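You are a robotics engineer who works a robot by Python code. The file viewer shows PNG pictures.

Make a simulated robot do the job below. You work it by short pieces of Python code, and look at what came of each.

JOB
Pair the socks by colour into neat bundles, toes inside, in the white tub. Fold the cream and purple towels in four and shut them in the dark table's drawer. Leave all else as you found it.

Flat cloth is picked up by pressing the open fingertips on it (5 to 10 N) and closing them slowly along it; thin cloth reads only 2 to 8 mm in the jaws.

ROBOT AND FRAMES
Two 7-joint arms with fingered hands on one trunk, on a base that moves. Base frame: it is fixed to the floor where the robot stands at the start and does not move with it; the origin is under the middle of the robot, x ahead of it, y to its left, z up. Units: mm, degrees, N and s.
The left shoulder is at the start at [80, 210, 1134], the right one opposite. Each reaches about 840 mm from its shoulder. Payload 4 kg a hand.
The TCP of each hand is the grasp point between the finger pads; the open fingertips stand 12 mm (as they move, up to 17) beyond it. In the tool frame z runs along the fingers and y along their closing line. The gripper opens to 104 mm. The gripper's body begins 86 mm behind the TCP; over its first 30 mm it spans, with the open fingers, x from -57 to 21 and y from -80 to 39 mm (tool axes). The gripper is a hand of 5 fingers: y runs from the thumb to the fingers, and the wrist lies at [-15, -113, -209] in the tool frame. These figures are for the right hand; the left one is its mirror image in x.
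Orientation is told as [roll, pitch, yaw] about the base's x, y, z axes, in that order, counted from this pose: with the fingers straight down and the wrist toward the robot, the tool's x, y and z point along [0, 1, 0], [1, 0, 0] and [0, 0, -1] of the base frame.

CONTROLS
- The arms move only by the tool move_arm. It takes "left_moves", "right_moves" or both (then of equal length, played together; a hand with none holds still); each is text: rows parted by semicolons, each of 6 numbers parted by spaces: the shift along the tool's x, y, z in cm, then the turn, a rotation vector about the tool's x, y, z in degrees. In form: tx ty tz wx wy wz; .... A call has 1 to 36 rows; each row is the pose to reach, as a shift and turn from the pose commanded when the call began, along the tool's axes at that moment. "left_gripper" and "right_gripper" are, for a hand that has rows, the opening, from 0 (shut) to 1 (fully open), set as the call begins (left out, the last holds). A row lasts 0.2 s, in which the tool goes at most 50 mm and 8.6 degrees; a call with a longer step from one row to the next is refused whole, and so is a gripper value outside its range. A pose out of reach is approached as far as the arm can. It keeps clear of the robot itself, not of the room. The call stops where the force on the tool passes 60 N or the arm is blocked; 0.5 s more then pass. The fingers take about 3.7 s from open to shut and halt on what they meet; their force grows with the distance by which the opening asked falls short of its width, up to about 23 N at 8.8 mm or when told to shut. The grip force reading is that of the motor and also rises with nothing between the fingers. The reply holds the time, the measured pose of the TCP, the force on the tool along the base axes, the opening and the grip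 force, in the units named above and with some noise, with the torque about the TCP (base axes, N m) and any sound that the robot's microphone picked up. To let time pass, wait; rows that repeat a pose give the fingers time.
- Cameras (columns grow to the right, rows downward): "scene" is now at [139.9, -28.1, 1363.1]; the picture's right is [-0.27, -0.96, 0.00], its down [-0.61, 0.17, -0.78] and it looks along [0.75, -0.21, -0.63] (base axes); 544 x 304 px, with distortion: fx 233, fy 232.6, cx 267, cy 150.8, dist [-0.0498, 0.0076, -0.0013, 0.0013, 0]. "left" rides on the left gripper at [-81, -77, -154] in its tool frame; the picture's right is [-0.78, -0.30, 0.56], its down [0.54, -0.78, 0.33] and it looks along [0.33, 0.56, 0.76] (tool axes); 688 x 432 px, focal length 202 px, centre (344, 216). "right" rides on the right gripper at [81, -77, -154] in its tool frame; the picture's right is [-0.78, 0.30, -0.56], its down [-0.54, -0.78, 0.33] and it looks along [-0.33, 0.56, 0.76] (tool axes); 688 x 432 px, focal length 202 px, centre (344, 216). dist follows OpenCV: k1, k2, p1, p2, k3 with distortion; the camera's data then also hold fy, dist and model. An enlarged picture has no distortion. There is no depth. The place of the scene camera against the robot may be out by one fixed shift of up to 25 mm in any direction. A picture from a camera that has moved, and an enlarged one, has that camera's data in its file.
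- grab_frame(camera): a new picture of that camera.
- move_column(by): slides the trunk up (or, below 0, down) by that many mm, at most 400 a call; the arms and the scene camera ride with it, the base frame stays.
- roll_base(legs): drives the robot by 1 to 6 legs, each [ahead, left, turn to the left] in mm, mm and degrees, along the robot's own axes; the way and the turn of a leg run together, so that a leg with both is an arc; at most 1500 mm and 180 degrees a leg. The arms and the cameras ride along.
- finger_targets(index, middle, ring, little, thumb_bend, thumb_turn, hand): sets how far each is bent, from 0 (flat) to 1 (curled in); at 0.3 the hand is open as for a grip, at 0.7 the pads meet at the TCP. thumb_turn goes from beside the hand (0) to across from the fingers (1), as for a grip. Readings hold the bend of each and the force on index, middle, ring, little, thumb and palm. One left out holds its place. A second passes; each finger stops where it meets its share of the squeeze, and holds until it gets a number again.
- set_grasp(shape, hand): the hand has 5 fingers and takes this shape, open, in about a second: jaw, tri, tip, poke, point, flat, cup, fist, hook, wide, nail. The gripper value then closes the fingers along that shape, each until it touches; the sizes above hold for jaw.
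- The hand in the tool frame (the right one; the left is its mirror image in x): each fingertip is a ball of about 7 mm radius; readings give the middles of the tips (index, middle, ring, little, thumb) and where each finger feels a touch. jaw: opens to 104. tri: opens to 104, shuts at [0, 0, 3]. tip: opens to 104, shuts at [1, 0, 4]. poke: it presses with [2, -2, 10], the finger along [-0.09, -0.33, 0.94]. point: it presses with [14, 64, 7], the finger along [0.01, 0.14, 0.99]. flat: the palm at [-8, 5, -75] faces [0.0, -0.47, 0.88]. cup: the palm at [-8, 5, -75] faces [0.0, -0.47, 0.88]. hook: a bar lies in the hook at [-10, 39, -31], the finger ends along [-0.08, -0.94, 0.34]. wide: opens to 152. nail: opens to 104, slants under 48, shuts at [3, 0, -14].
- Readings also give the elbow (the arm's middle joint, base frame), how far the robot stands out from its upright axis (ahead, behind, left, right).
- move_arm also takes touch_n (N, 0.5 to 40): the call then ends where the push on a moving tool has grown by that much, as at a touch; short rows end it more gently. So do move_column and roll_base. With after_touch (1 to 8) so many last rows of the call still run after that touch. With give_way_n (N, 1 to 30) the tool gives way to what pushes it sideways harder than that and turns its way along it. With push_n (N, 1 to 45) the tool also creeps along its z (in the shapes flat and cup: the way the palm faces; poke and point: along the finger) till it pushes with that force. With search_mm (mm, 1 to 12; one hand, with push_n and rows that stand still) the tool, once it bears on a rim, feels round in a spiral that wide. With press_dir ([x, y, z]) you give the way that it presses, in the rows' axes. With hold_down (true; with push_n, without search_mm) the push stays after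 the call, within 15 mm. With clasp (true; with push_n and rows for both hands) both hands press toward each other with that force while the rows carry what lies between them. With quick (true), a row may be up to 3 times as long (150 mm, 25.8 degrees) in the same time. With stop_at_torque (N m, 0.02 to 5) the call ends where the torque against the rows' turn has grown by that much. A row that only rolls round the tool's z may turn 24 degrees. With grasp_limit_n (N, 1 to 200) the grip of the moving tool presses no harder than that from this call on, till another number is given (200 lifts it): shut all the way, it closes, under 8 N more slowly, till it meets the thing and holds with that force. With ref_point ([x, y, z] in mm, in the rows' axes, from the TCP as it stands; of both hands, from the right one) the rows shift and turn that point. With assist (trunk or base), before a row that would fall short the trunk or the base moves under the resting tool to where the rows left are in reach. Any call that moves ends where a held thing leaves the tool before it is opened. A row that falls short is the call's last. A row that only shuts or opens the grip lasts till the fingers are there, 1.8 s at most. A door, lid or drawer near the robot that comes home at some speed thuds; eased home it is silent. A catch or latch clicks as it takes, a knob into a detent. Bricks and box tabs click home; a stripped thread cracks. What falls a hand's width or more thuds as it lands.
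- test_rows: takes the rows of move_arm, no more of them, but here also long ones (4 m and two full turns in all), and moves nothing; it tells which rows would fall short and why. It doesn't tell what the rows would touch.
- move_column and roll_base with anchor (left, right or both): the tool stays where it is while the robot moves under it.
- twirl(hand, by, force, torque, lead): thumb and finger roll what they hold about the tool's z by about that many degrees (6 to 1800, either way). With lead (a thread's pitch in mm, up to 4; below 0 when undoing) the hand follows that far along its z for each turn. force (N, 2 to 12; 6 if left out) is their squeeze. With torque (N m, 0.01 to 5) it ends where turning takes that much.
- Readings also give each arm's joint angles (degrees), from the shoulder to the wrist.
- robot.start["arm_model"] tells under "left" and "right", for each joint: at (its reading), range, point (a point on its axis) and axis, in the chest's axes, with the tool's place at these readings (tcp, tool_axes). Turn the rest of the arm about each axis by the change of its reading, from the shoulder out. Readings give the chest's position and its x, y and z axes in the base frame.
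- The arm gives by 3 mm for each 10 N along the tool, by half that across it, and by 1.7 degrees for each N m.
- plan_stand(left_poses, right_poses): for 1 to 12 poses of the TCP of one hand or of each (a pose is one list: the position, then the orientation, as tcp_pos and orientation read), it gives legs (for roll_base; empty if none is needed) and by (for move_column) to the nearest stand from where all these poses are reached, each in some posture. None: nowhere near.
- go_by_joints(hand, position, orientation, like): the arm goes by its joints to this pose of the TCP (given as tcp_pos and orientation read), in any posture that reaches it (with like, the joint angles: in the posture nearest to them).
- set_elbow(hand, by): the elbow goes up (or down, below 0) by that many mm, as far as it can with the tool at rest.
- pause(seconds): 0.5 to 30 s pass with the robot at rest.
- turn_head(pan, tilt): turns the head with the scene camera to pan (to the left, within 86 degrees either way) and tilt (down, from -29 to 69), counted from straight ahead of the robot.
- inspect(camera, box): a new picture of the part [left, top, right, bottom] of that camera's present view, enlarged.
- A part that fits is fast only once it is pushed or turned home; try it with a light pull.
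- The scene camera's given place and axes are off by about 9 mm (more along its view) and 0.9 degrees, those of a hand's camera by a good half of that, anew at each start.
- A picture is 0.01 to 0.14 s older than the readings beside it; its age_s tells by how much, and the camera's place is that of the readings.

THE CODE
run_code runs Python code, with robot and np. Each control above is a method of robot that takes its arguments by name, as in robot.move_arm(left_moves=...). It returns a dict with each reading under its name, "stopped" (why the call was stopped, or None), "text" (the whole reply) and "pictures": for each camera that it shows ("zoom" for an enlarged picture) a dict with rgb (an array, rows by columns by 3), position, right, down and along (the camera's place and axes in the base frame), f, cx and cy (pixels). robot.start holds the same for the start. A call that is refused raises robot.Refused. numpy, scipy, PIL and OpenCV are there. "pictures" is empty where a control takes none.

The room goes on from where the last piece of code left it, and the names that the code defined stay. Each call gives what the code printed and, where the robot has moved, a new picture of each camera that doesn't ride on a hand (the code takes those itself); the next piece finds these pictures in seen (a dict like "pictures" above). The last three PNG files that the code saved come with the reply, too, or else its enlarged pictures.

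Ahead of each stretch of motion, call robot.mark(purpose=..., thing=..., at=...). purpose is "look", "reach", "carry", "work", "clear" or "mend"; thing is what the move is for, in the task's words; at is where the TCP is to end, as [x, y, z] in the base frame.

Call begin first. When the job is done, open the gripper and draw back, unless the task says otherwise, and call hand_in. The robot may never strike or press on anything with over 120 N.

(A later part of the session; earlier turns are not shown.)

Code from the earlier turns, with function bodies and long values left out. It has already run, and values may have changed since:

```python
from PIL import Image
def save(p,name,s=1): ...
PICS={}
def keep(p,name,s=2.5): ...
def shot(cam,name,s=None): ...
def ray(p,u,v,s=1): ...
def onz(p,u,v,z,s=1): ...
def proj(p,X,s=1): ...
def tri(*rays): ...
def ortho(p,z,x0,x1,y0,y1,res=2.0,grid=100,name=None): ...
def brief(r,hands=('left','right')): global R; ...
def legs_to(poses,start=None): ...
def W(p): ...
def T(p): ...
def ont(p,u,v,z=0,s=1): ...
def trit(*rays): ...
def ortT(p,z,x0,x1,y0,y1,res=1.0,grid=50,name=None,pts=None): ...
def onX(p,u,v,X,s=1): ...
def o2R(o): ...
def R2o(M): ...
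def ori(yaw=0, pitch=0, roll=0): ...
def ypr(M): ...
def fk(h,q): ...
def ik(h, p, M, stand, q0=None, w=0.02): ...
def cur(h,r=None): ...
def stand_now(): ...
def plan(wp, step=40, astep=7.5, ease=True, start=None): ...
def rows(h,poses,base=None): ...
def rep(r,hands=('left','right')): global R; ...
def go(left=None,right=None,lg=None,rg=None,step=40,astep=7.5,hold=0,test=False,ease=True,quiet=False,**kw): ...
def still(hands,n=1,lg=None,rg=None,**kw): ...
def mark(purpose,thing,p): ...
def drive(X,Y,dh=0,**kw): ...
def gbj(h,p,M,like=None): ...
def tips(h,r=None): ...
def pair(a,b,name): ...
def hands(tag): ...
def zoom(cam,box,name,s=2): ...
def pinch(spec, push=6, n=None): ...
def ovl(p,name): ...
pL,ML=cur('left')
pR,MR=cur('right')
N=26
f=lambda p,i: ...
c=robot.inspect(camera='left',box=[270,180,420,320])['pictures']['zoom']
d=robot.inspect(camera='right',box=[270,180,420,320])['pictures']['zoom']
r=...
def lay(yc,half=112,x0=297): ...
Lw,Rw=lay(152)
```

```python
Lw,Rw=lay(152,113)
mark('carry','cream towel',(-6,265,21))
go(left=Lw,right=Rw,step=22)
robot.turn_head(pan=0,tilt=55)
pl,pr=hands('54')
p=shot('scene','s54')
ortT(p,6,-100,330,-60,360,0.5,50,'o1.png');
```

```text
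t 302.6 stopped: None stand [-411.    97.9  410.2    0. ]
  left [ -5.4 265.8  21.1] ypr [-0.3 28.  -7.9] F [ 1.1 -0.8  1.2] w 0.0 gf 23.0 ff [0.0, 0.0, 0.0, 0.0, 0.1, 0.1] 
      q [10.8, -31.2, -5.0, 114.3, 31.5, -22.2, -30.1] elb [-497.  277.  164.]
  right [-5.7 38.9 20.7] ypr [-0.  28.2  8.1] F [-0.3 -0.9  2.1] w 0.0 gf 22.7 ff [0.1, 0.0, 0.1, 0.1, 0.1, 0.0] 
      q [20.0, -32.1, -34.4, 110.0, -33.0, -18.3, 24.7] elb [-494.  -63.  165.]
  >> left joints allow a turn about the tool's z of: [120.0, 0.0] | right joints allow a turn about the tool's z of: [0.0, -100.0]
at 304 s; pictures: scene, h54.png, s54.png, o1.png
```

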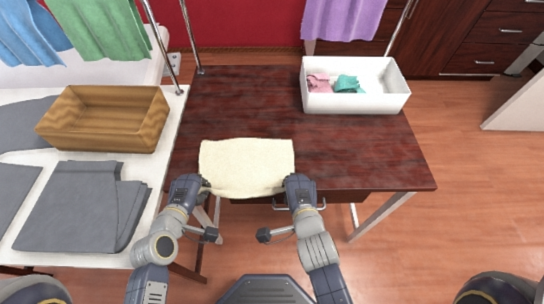

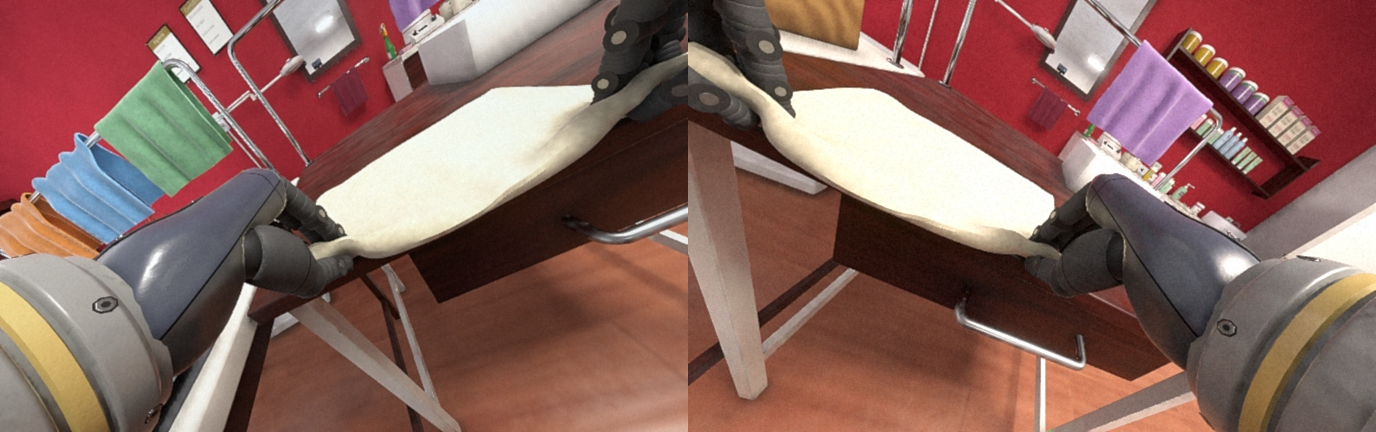

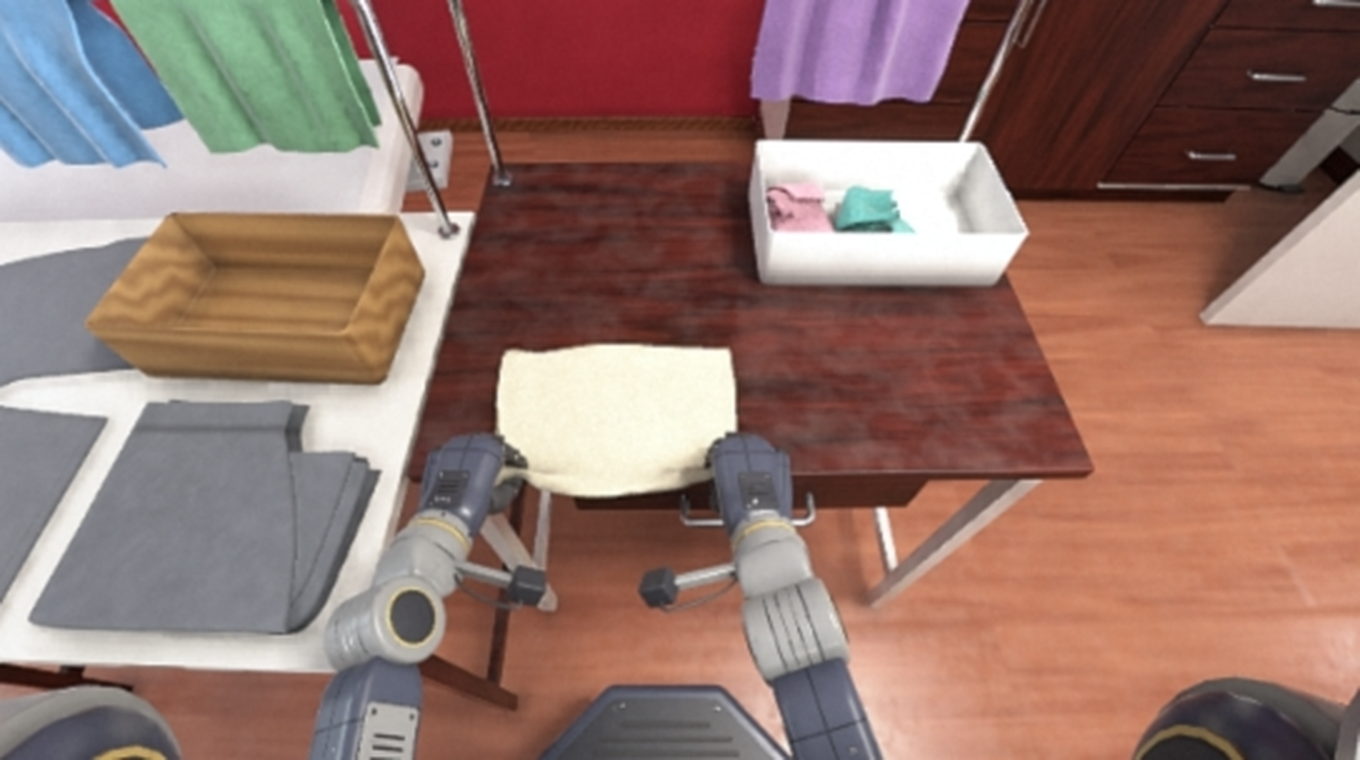

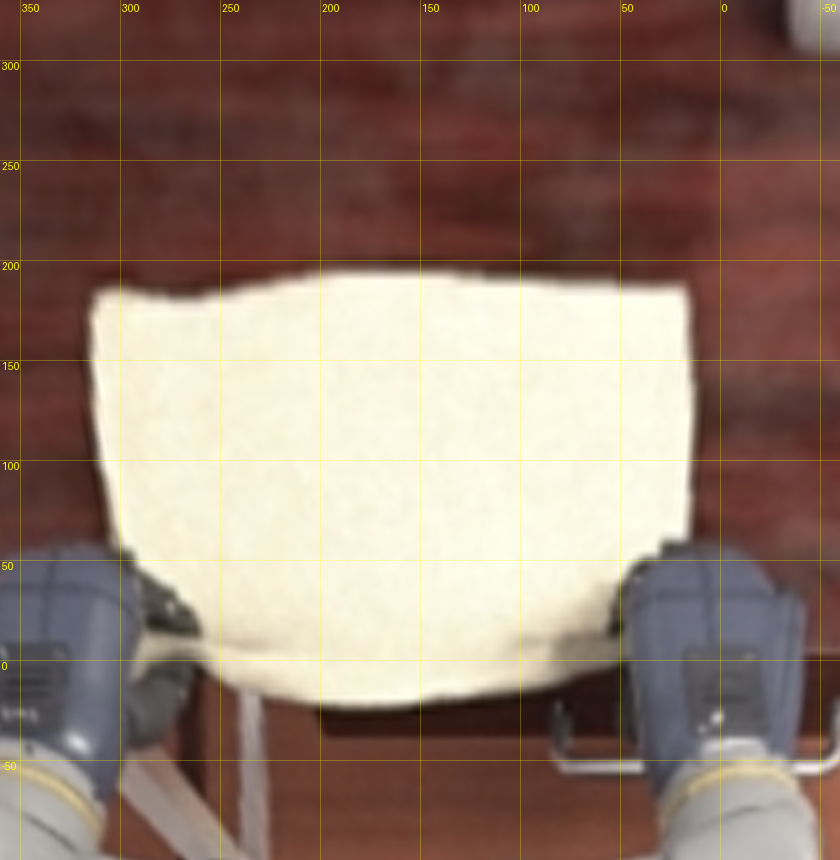

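```python
mark('clear','cream towel',(-50,266,50))
go(left=[((-8,266,20),ori(0,28,-8)),((-24,266,14),None),((-44,266,16),None)],right=[((-8,39,20),ori(0,28,8)),((-24,39,14),None),((-44,39,16),None)],lg=0.3,rg=0.3,step=7)
go(left=[((-62,267,45),ori(0,26,-8)),((-30,285,105),ori(-15,14,-4)),((60,300,115),ori(-45,4,0))],right=[((-62,39,45),ori(0,26,8)),((-55,45,95),ori(18,14,4)),((-25,70,110),ori(48,4,0))],step=32,lg=0.55,rg=0.55)
pl,pr=hands('55')
z=zoom('scene',[185,120,315,215],'z2',2)
ortT(z,6,-70,250,-20,350,0.4,50,'o1.png');
```

```text
t 306.3 stopped: None stand [-410.8   97.9  410.2    0. ]
  left [-41.6 265.1  13.6] ypr [ 0.1 27.9 -7.9] F [-1.2  0.9 -0.2] w 32.0 gf 0.1 ff [0.1, 0.0, 0.1, 0.1, 0.0, 0.1] 
      q [4.5, -39.2, -1.7, 116.0, 36.0, -14.9, -32.6] elb [-531.  293.  190.]
  right [-40.2  39.3  13.5] ypr [ 0.  28.   8.1] F [-0.4 -0.5  0.2] w 31.6 gf 0.2 ff [0.1, 0.0, 0.1, 0.0, 0.1, 0.0] 
      q [19.8, -40.5, -31.7, 111.5, -35.9, -11.5, 24.3] elb [-526.  -52.  193.]
  >> left joints allow a turn about the tool's z of: [50.0, 0.0] | right joints allow a turn about the tool's z of: [0.0, -80.0]
t 309.0 stopped: None stand [-409.4   98.   409.6    0. ]
  left [ 59.3 300.5 115.7] ypr [-45.    4.3  -0.2] F [-0.1  1.   0.2] w 56.2 gf 0.1 ff [0.0, 0.0, 0.1, 0.0, 0.0, 0.0] 
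      q [9.0, 21.7, 9.8, 104.4, 33.7, -102.8, -49.1] elb [-235.  320.  123.]
  right [-25.   69.9 109.7] ypr [47.8  3.6 -0.1] F [-0.1  0.2 -0.3] w 57.3 gf 0.0 ff [0.0, 0.0, 0.0, 0.0, 0.0, 0.1] 
      q [0.5, 8.1, -20.7, 120.6, 19.9, -90.5, -19.9] elb [-303. -120.  109.]
  >> left joints allow a turn about the tool's z of: [170.0, -250.0] | right joints allow a turn about the tool's z of: [80.0, -210.0]
at 309 s; pictures: scene, h55.png, z2.png, o1.png
```

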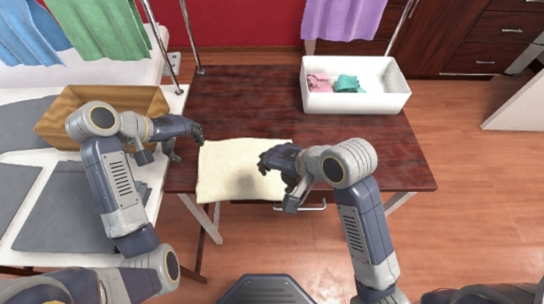

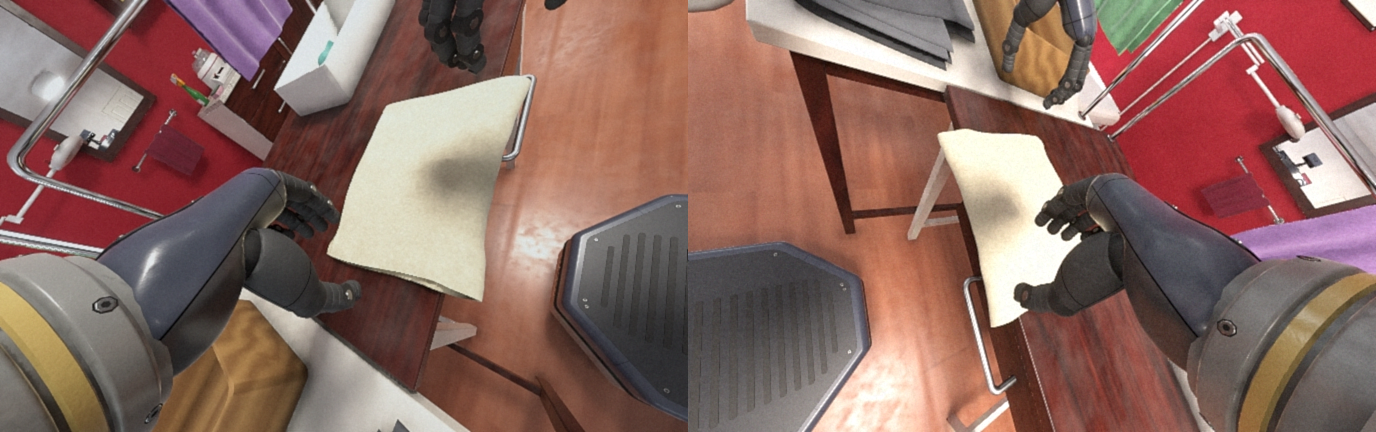

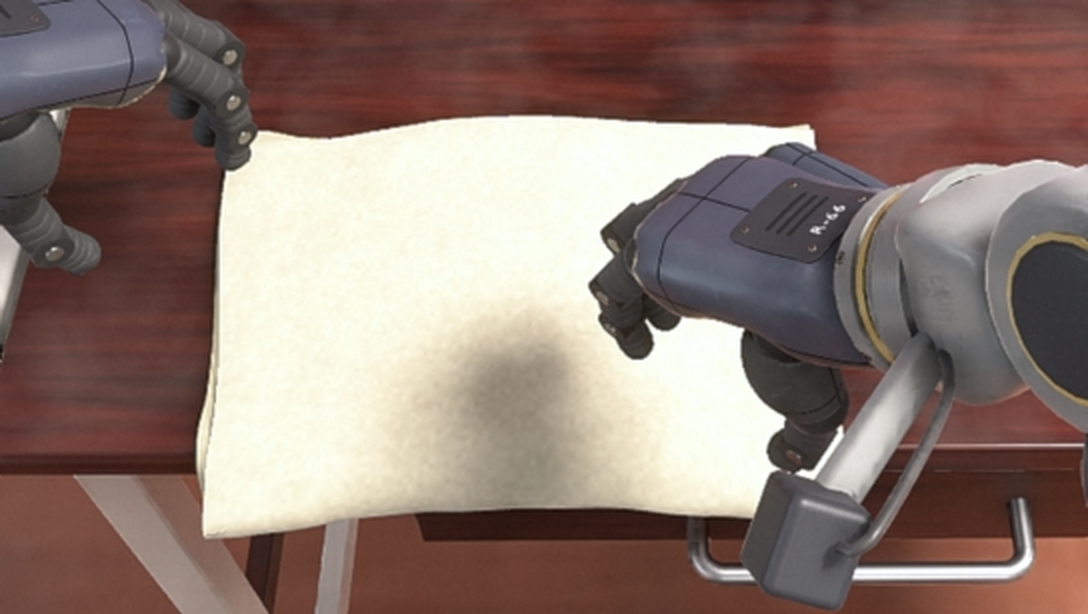

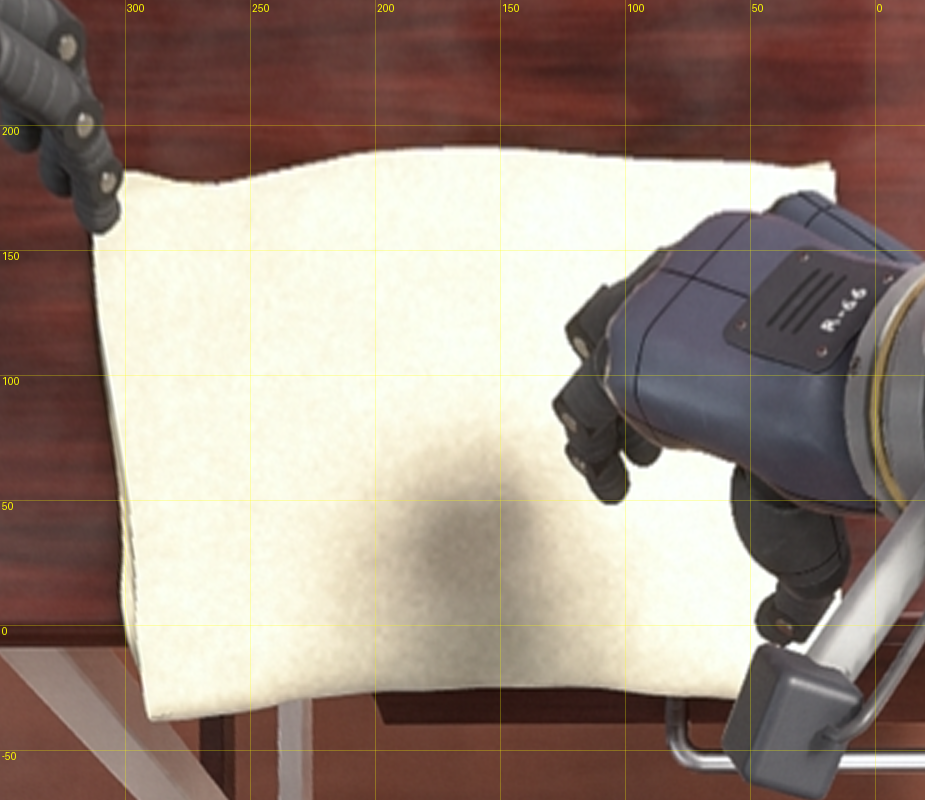

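```python
Lw=[((125,275,85),ori(-78,2.5)),((145,268,45),ori(-90,2.5))]
Rw=[((5,190,95),ori(76,2)),((17,256,45),ori(90,2))]
go(left=Lw+[((145,268,14),None),((145,170,95),None),((145,100,32),None),((145,0,30),None)],right=Rw+[((17,256,14),None),((17,165,95),None),((17,100,32),None),((17,0,30),None)],test=True,step=45);
mark('reach','cream towel',(145,268,20))
go(left=Lw,right=Rw,step=32,lg=0.52,rg=0.52)
pl,pr=hands('56')
pair(ortT(pl,6,-70,230,150,360,0.4,25,pts=list(tips('left'))),ortT(pr,6,-70,230,150,360,0.4,25,pts=list(tips('right'))),'o1.png')
z=zoom('left',[290,200,470,380],'z1',1.6)
```

```text
17 rows: every row is in reach
left fingertips at the last pose, as now bent (base frame): [[948.0, -19.0, 825.0], [932.0, -20.0, 825.0], [915.0, -22.0, 829.0], [901.0, -21.0, 841.0], [948.0, -91.0, 823.0]]
right fingertips at the last pose, as now bent (base frame): [[1082.0, -80.0, 826.0], [1065.0, -83.0, 827.0], [1050.0, -84.0, 830.0], [1035.0, -86.0, 843.0], [1071.0, -9.0, 825.0]]
t 311.5 stopped: None stand [-408.7   98.3  409.6    0. ]
  left [145.8 267.8  44.2] ypr [-89.9   2.4  -0.1] F [-0.9 -0.3  0.9] w 53.8 gf 0.1 ff [0.0, 0.0, 0.0, 0.1, 0.0, 0.0] 
      q [9.7, 45.9, -0.6, 52.0, 40.2, -102.1, -91.9] elb [-128.  343.  186.]
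  right [ 16.7 256.7  45.8] ypr [90.1  2.2 -0. ] F [ 0.2 -0.3  0.8] w 54.2 gf 0.0 ff [0.0, 0.0, 0.0, 0.1, 0.0, 0.0] 
      q [-17.7, 36.8, -27.8, 71.0, 44.4, -75.9, -45.4] elb [-166.  -71.  158.]
  >> left joints allow a turn about the tool's z of: [60.0, -120.0] | right joints allow a turn about the tool's z of: [110.0, -80.0]
at 311 s; pictures: scene, h56.png, o1.png, z1.png
```

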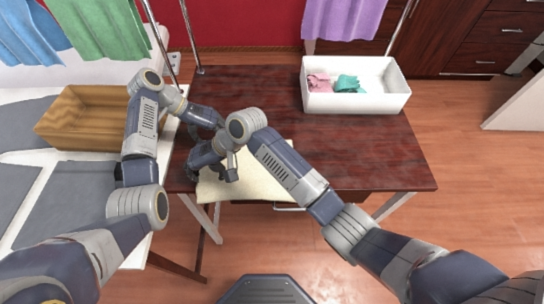

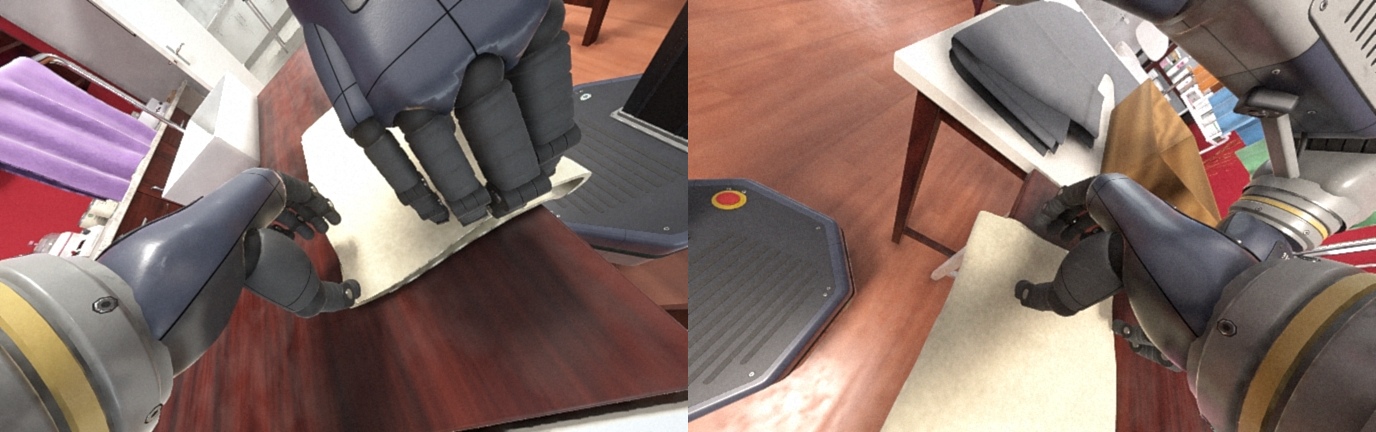

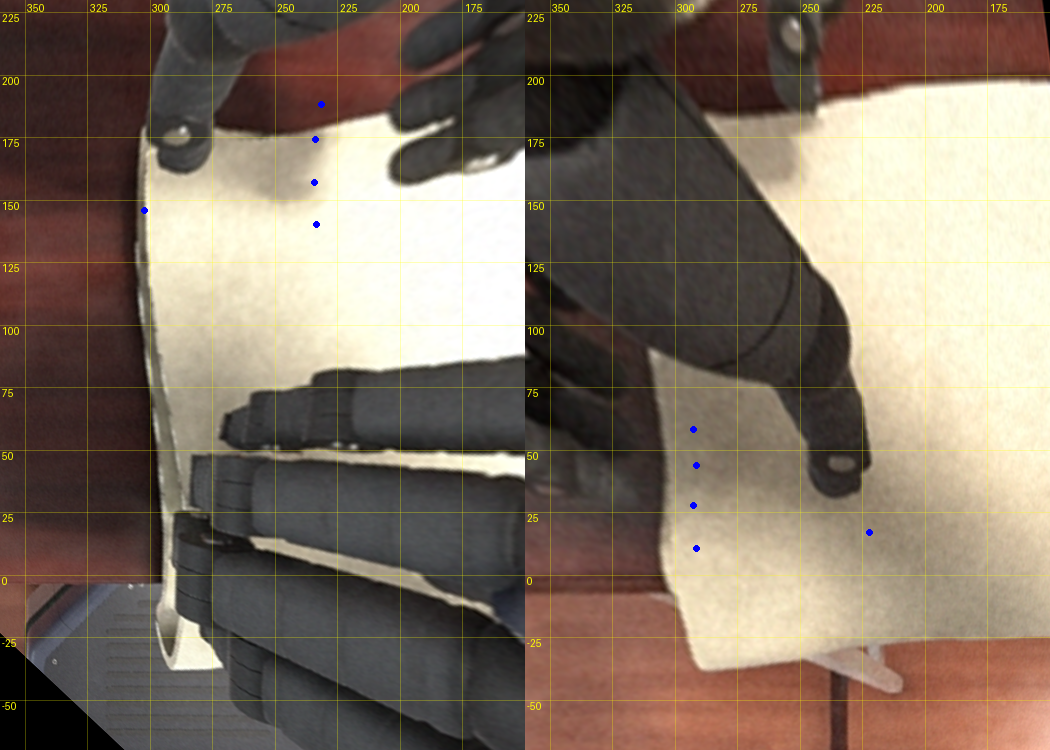

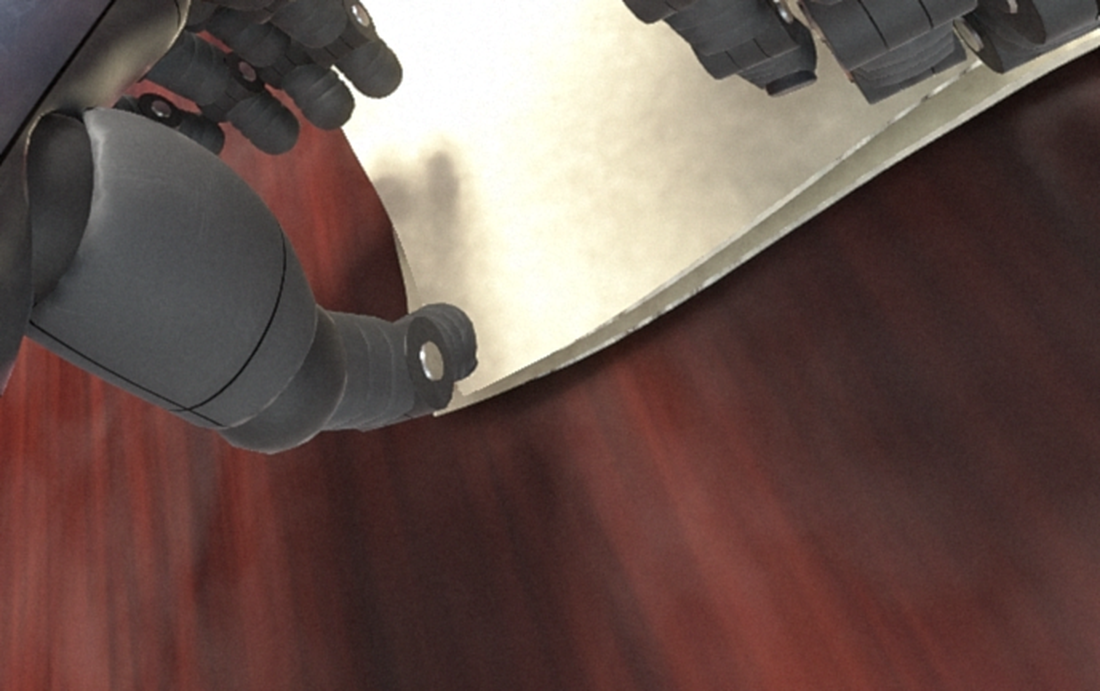

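```python
mark('reach','cream towel',(145,262,15))
go(left=[((145,262,20),ori(-90,2.5))],right=[((17,255,21),ori(90,2))],step=14)
mark('work','cream towel',(145,238,15))
pinch({'left':(0,-24,0),'right':(0,-24,0)},push=7)
print(tips('left'),tips('right'))
mark('work','cream towel',(145,205,62))
go(left=[((145,233,38),ori(-90,1)),((145,208,64),ori(-90,0))],right=[((17,226,38),ori(90,1)),((17,201,64),ori(90,0))],step=14)
pl,pr=hands('57')
z=zoom('left',[280,170,480,380],'z1',1.6)
z=zoom('right',[220,170,420,380],'z2',1.6)
```

```text
t 312.4 stopped: None stand [-409.    98.3  409.7    0. ]
  left [143.9 262.3  20.6] ypr [-89.8   2.3  -0.1] F [ 0.1 -0.1  2.4] w 53.8 gf 0.0 ff [0.0, 0.0, 0.0, 0.0, 0.1, 0.0] 
      q [9.2, 44.4, -0.8, 50.0, 39.9, -98.8, -93.6] elb [-134.  340.  181.]
  right [ 16.8 255.1  21.5] ypr [90.   2.2  0. ] F [ 0.3 -0.1  1.3] w 54.2 gf 0.0 ff [0.0, 0.0, 0.1, 0.1, 0.0, 0.0] 
      q [-17.6, 35.1, -27.9, 68.6, 44.4, -72.8, -48.0] elb [-173.  -73.  154.]
  >> left joints allow a turn about the tool's z of: [50.0, -120.0] | right joints allow a turn about the tool's z of: [100.0, -70.0]
t 313.8 stopped: None stand [-409.8   98.2  409.7    0. ]
  left [144.  262.8  18.4] ypr [-89.8   2.2   0. ] F [0.  0.3 5.8] w 53.4 gf 0.1 ff [0.0, 0.0, 0.1, 0.0, 0.0, 0.0] 
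      q [9.3, 44.4, -0.9, 49.5, 39.8, -98.4, -94.0] elb [-133.  340.  181.]
  right [ 16.8 255.2  19.4] ypr [90.   2.2 -0.2] F [-0.2  0.3  6.5] w 54.2 gf 0.1 ff [0.0, 0.0, 0.1, 0.1, 0.1, 0.0] 
      q [-17.7, 35.1, -27.9, 68.2, 44.4, -72.4, -48.2] elb [-173.  -73.  154.]
  >> left joints allow a turn about the tool's z of: [50.0, -120.0] | right joints allow a turn about the tool's z of: [100.0, -70.0]
t 316.7 stopped: None stand [-409.7   98.2  409.6    0. ]
  left [144.1 237.8  18.3] ypr [-89.8   2.3   0. ] F [-1.4  1.7  5.9] w 1.2 gf 23.3 ff [0.0, 0.1, 0.1, 0.0, 0.0, 0.1] 
      q [6.5, 43.8, -1.0, 50.5, 40.1, -96.9, -91.4] elb [-135.  330.  179.]
  right [ 18.5 232.4  20.8] ypr [90.   2.5 -0.5] F [2.9 3.  6.8] w 0.0 gf 22.8 ff [0.0, 0.0, 0.0, 0.1, 0.0, 0.0] 
      q [-14.4, 32.6, -27.4, 71.8, 44.3, -74.7, -50.4] elb [-182.  -85.  147.]
  >> left joints allow a turn about the tool's z of: [50.0, -120.0] | right joints allow a turn about the tool's z of: [110.0, -80.0]
[[138.1 234.8  14.5]
 [154.1 234.   13.8]
 [171.8 237.9  17.2]
 [186.6 236.1  30. ]
 [142.5 253.5  15. ]] [[ 10.4 237.4  15.7]
 [ 28.2 238.8  17. ]
 [ 46.3 233.1  20.8]
 [ 60.1 233.2  32.8]
 [ 17.9 217.3  16.5]]
t 318.8 stopped: None stand [-408.7   98.   409.6    0. ]
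  left [144.2 208.3  60.9] ypr [-90.2   0.2   0. ] F [-2.5 -0.5 -1. ] w 0.0 gf 23.2 ff [0.0, 0.0, 0.0, 0.1, 0.0, 0.0] 
      q [2.7, 45.5, -2.0, 57.0, 39.4, -100.6, -83.3] elb [-127.  318.  184.]
  right [ 16.2 199.5  59.4] ypr [89.9 -0.5  0.5] F [ 2.9  1.6 -1. ] w 0.0 gf 22.8 ff [0.0, 0.1, 0.0, 0.0, 0.0, 0.1] 
      q [-11.1, 33.8, -27.1, 79.3, 43.4, -85.3, -46.6] elb [-176.  -92.  150.]
  >> left joints allow a turn about the tool's z of: [60.0, -110.0] | right joints allow a turn about the tool's z of: [120.0, -100.0]
at 319 s; pictures: scene, h57.png, z1.png, z2.png
```

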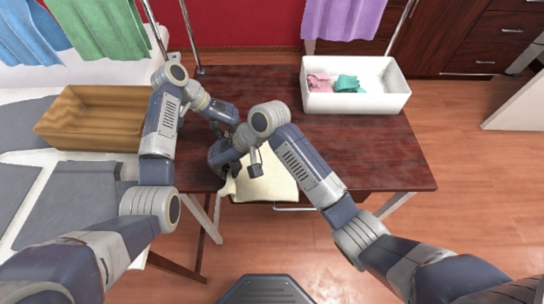

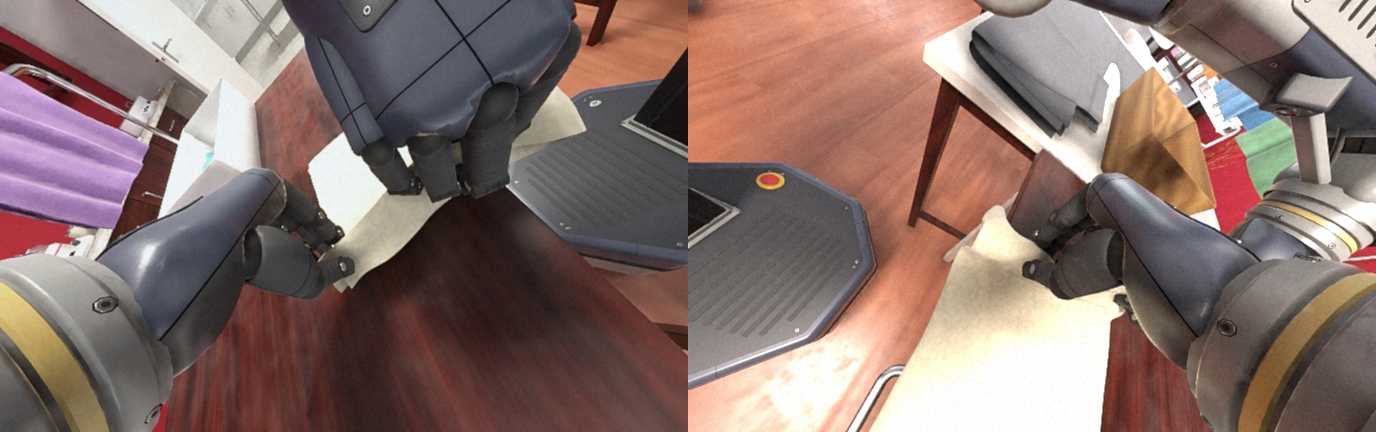

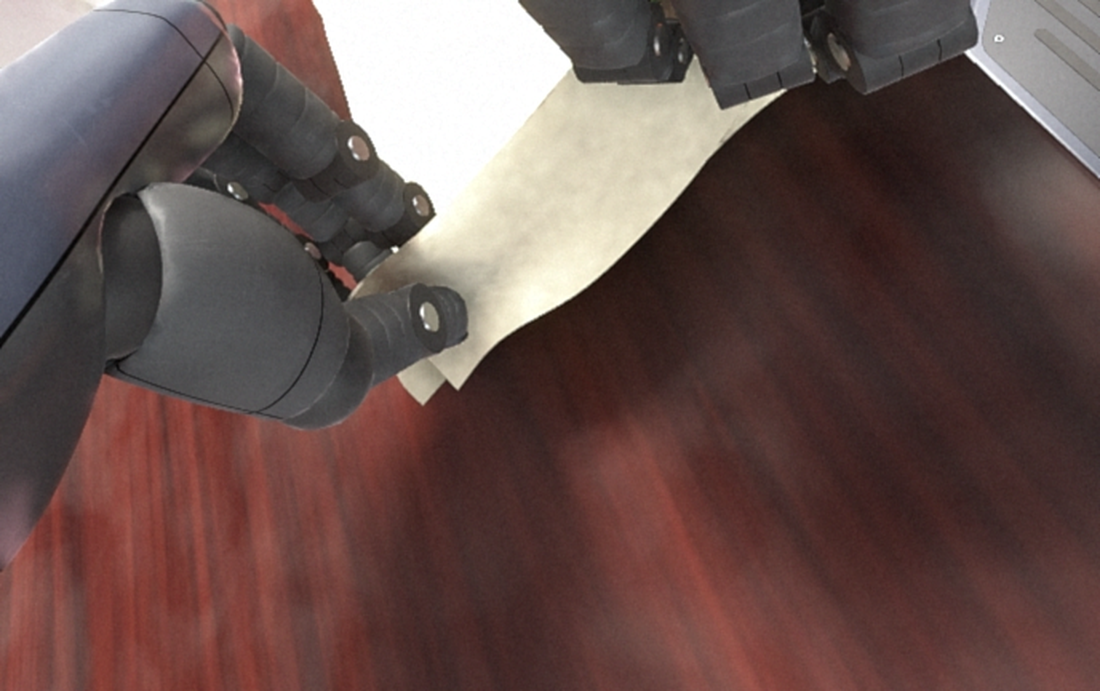

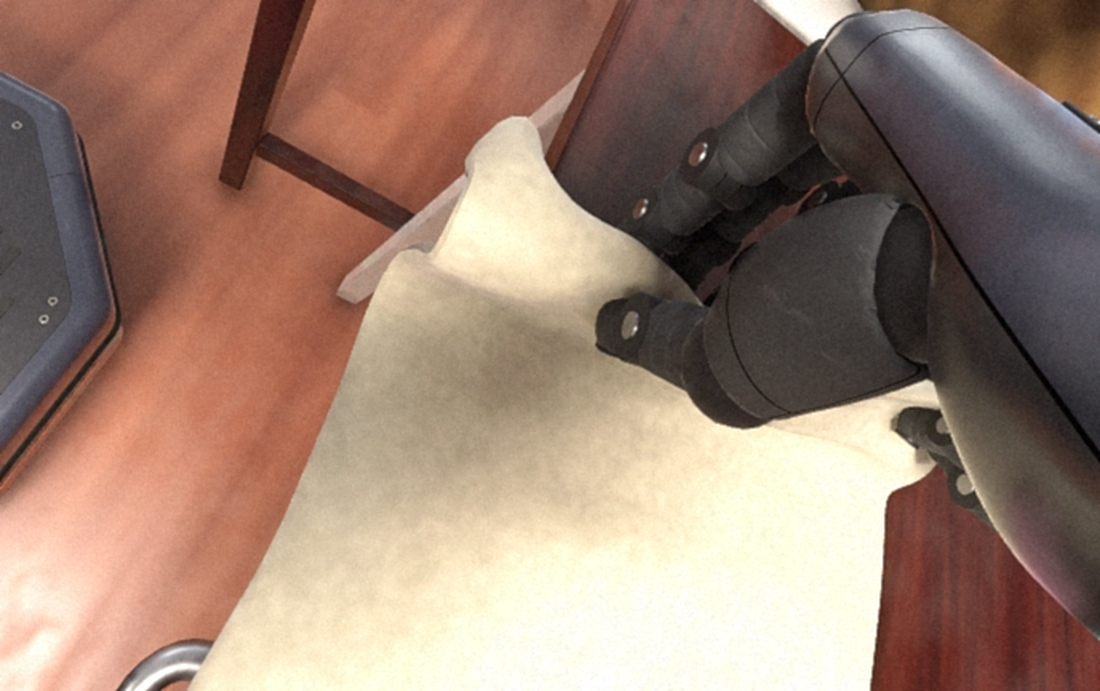

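```python
mark('work','cream towel',(145,106,36))
arc=[(180,78),(150,78),(122,60),(106,38)]
go(left=[((146,y+2,z),ori(-90,0)) for y,z in arc],right=[((18,y-2,z),ori(90,0)) for y,z in arc],step=14)
pl,pr=hands('58')
z=zoom('scene',[200,120,330,215],'z2',2)
pair(ortT(pl,6,-70,230,-40,230,0.42,25),ortT(pr,6,-70,230,-40,230,0.42,25),'o1.png')
```

```text
t 321.5 stopped: None stand [-409.2   97.7  409.7    0. ]
  left [146.  107.3  39. ] ypr [-90.1   0.2   0.1] F [-4.   0.1  2.8] w 0.0 gf 23.2 ff [0.0, 0.1, 0.0, 0.0, 0.0, 0.0] 
      q [-8.3, 46.1, -3.6, 51.5, 39.1, -89.3, -76.6] elb [-127.  280.  187.]
  right [ 18.2 104.3  38.7] ypr [90.2  0.2 -0.2] F [2.9 1.1 2.5] w 0.0 gf 22.9 ff [0.0, 0.1, 0.1, 0.0, 0.1, 0.0] 
      q [2.1, 25.0, -24.4, 86.4, 44.2, -91.8, -60.1] elb [-217. -124.  130.]
  >> left joints allow a turn about the tool's z of: [40.0, -100.0] | right joints allow a turn about the tool's z of: [140.0, -100.0]
at 321 s; pictures: scene, h58.png, z2.png, o1.png
```

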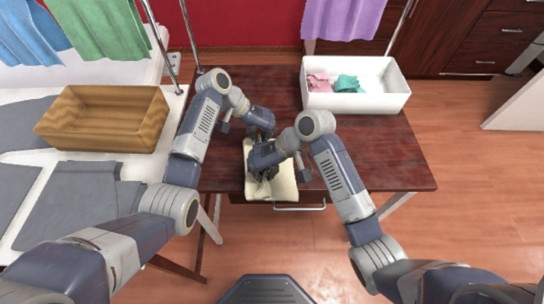

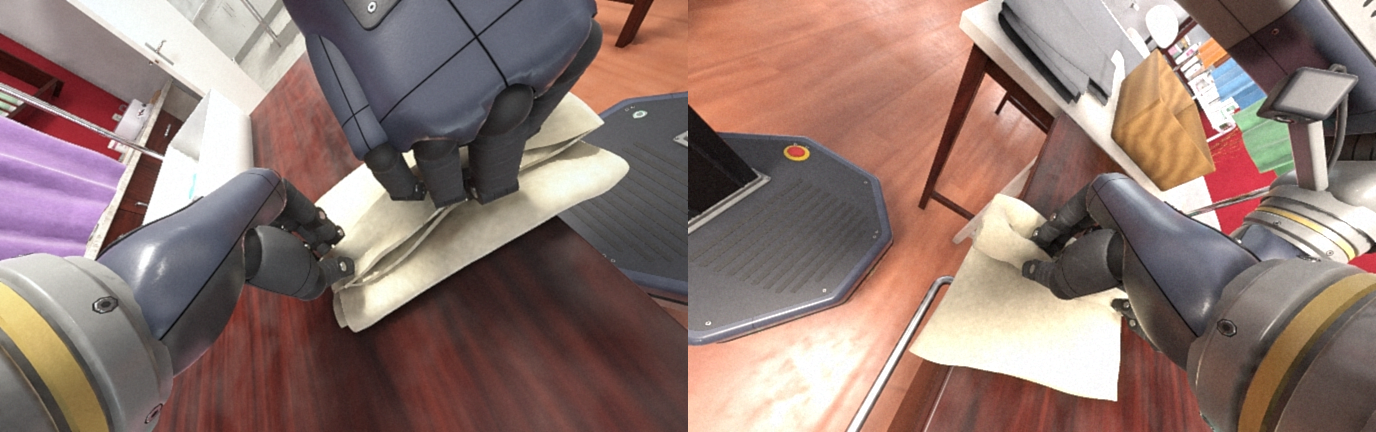

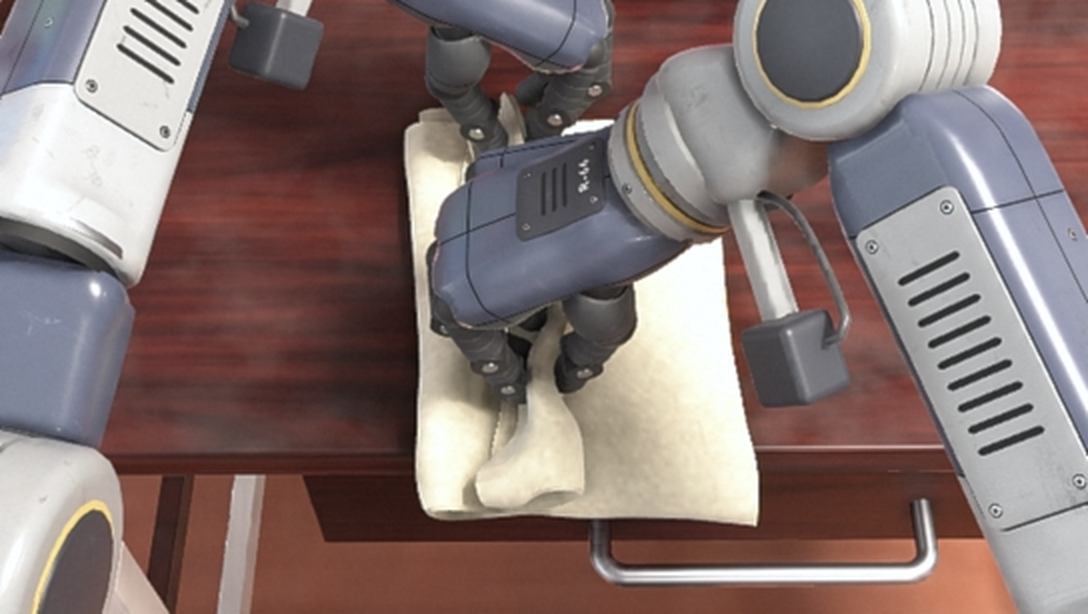

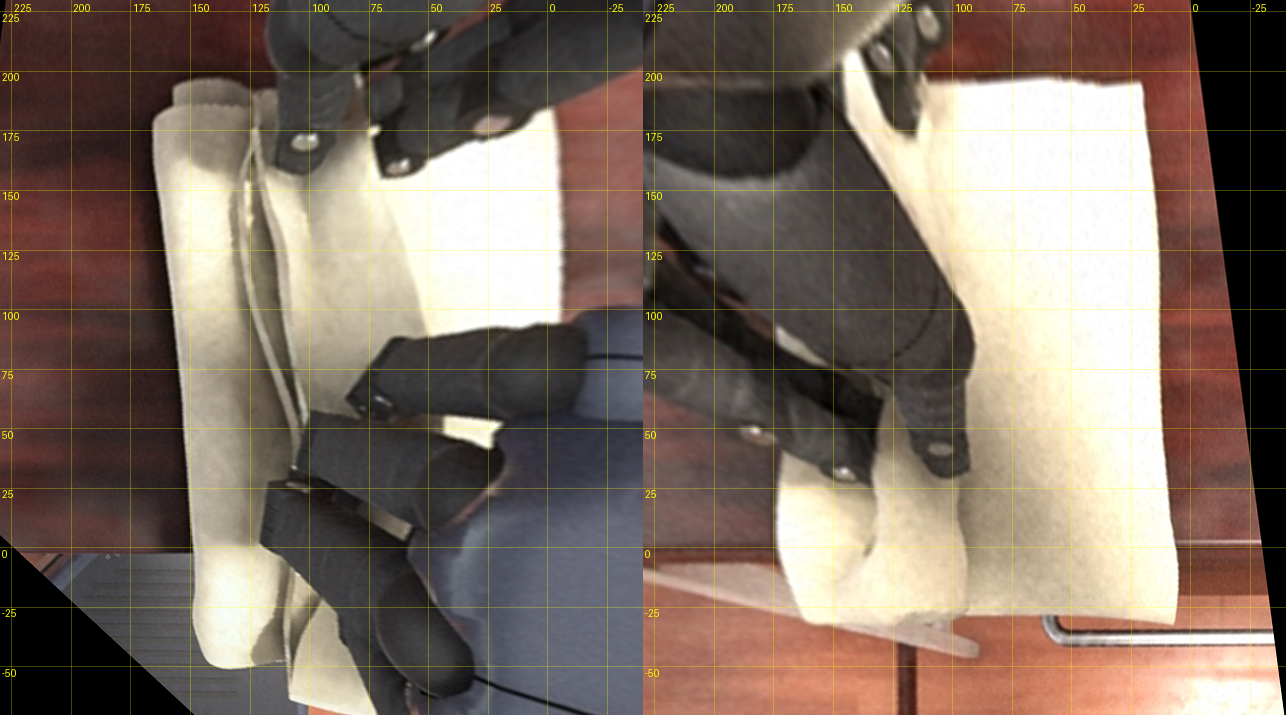

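```python
z=PICS['z2']; print('fold',ont(z,405,150,12,2),ont(z,417,450,12,2),'edge',ont(z,722,245,6,2),ont(z,757,470,6,2))
mark('work','cream towel',(145,0,30))
go(left=[((146,96,33),ori(-90,0))],right=[((18,87,33),ori(90,0))],step=10)
go(left=[((146,92,32),ori(-90,0)),((146,40,30),None),((146,-8,31),None)],right=[((18,83,32),ori(90,0)),((18,31,30),None),((18,-17,31),None)],lg=0.25,rg=0.25,step=9)
pl,pr=hands('59')
z=zoom('scene',[200,120,330,215],'z2',2)
z=zoom('left',[290,150,560,380],'z1',1.6)
```

```text
fold [164.8 173.4  12. ] [  0.4 158.7  12. ] edge [111.5  17.4   6. ] [-6.6  9.7  6. ]
t 322.4 stopped: None stand [-409.7   98.1  409.7    0. ]
  left [146.1  96.4  34.2] ypr [-90.   -0.3   0.2] F [-5.   1.6  6.7] w 0.0 gf 23.5 ff [0.0, 0.0, 0.1, 0.0, 0.1, 0.0] 
      q [-9.7, 46.6, -4.0, 50.0, 38.6, -87.6, -75.9] elb [-125.  275.  189.]
  right [18.3 88.6 34.6] ypr [90.2  0.4 -0.4] F [5.  2.9 3.9] w 0.0 gf 23.2 ff [0.1, 0.1, 0.1, 0.0, 0.0, 0.1] 
      q [4.3, 23.6, -23.7, 87.1, 44.3, -92.8, -62.8] elb [-225. -128.  127.]
  >> left joints allow a turn about the tool's z of: [40.0, -110.0] | right joints allow a turn about the tool's z of: [150.0, -100.0]
t 325.7 stopped: None stand [-409.7   97.8  409.6    0. ]
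  left [146.6  -7.9  31.1] ypr [-89.7  -0.1  -0.1] F [-3.3  2.3  6.4] w 25.4 gf 0.1 ff [0.1, 0.0, 0.0, 0.1, 0.1, 0.0] 
      q [-20.8, 54.1, -4.9, 36.4, 38.4, -76.3, -70.1] elb [-111.  227.  217.]
  right [ 16.9 -17.8  31.7] ypr [89.8 -0.1  0.3] F [2.  2.1 4.2] w 27.3 gf 0.0 ff [0.0, 0.0, 0.1, 0.1, 0.0, 0.0] 
      q [17.3, 21.3, -18.7, 89.0, 45.2, -103.9, -75.9] elb [-242. -145.  123.]
  >> left joints allow a turn about the tool's z of: [20.0, -110.0] | right joints allow a turn about the tool's z of: [150.0, -100.0]
at 326 s; pictures: scene, h59.png, z2.png, z1.png
```

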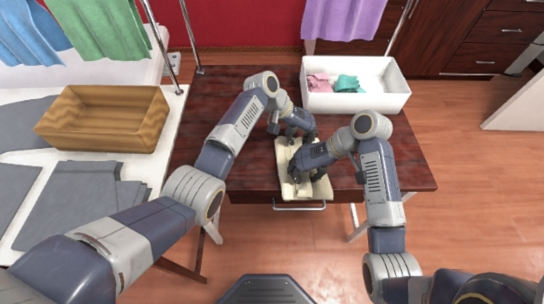

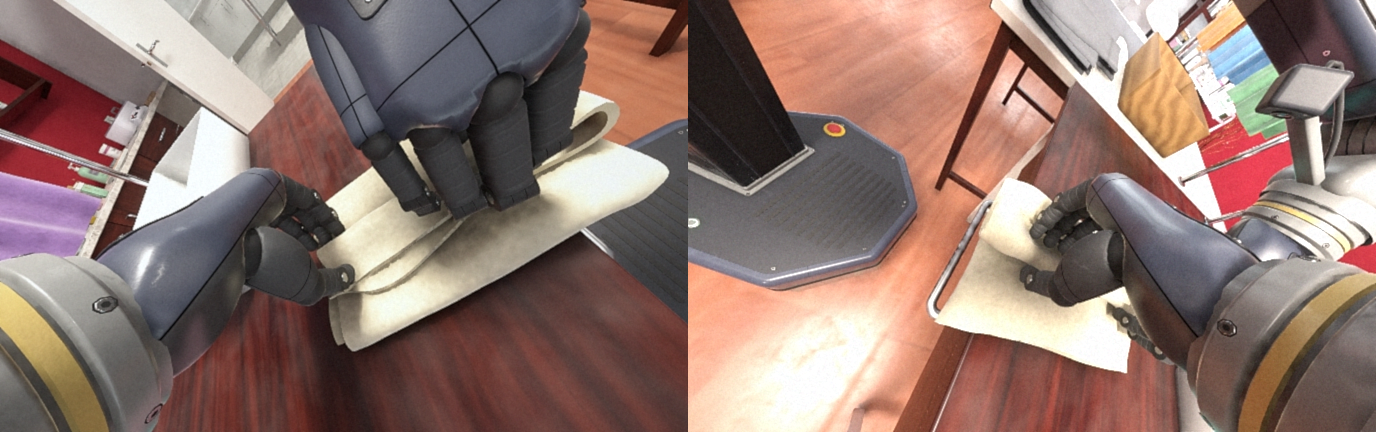

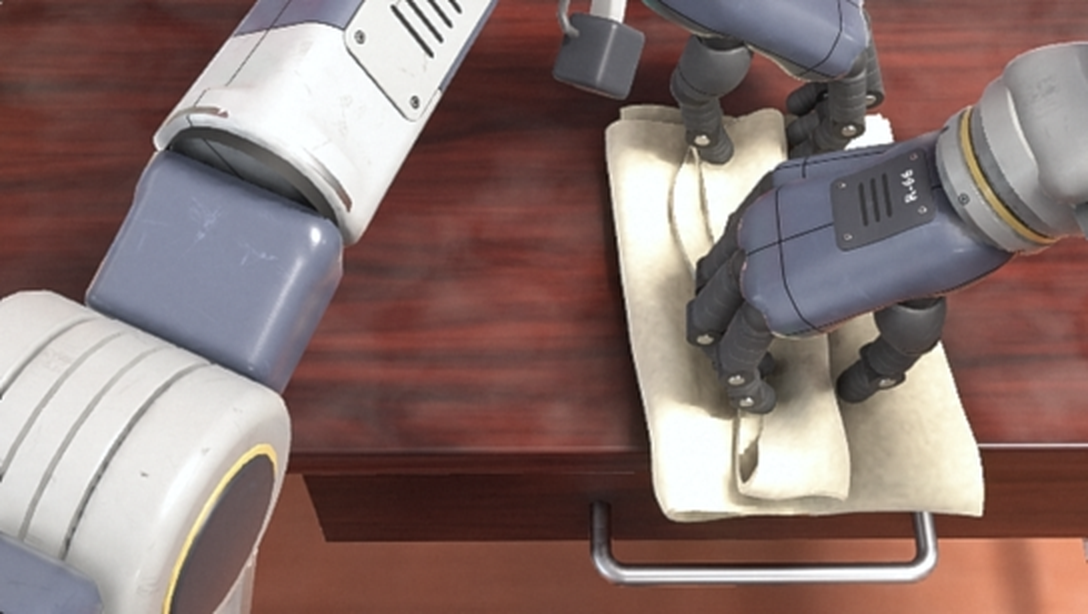

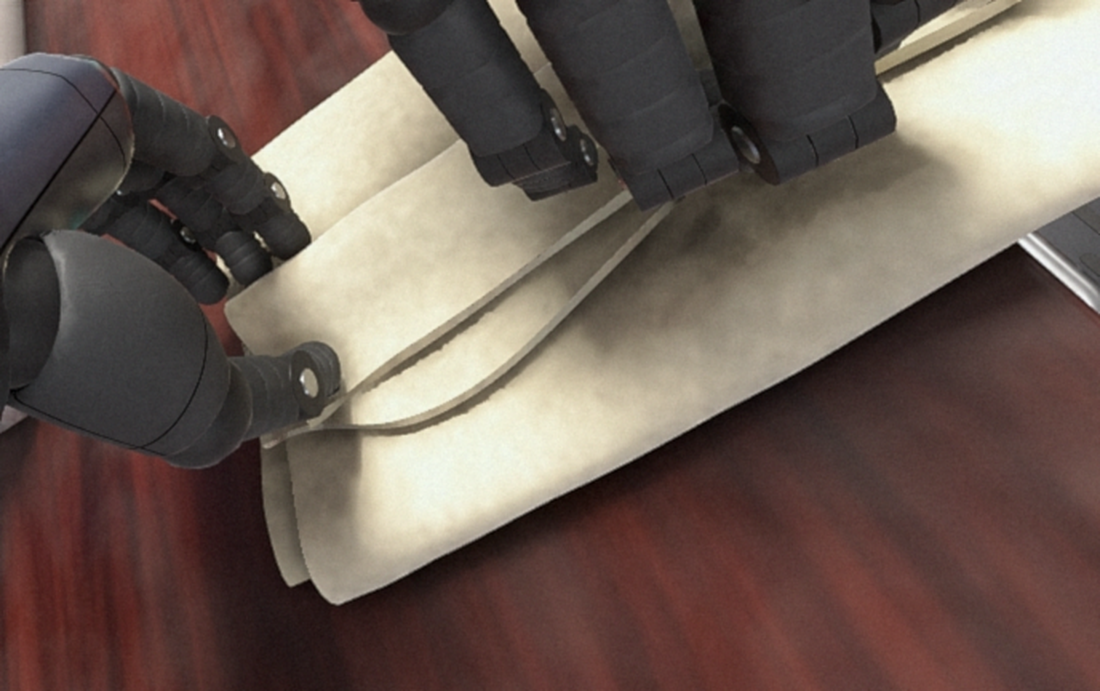

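```python
mark('mend','cream towel',(146,20,75))
go(left=[((146,-8,55),ori(-90,0)),((146,12,78),None)],right=[((17,-18,55),ori(90,0)),((17,2,78),None)],step=14)
pl,pr=hands('60')
z=zoom('scene',[240,120,370,215],'z2',2)
z=zoom('left',[290,150,560,380],'z1',1.6)
z=zoom('right',[230,170,450,380],'z3',1.6)
```

```text
t 327.3 stopped: None stand [-408.9   97.3  409.6    0. ]
  left [146.2  12.6  75.7] ypr [-90.3  -0.    0. ] F [-1.3  1.4  0.2] w 27.7 gf 0.1 ff [0.0, 0.0, 0.0, 0.0, 0.1, 0.0] 
      q [-18.3, 53.8, -5.0, 45.6, 38.3, -84.8, -67.1] elb [-108.  237.  216.]
  right [17.1  1.6 76. ] ypr [89.8 -0.4  0. ] F [-0.3  0.6  0.4] w 26.1 gf 0.0 ff [0.0, 0.1, 0.0, 0.0, 0.0, 0.0] 
      q [14.0, 25.2, -18.7, 93.7, 47.2, -107.6, -67.4] elb [-222. -145.  130.]
  >> left joints allow a turn about the tool's z of: [30.0, -110.0] | right joints allow a turn about the tool's z of: [140.0, -100.0]
at 327 s; pictures: scene, z2.png, z1.png, z3.png
```

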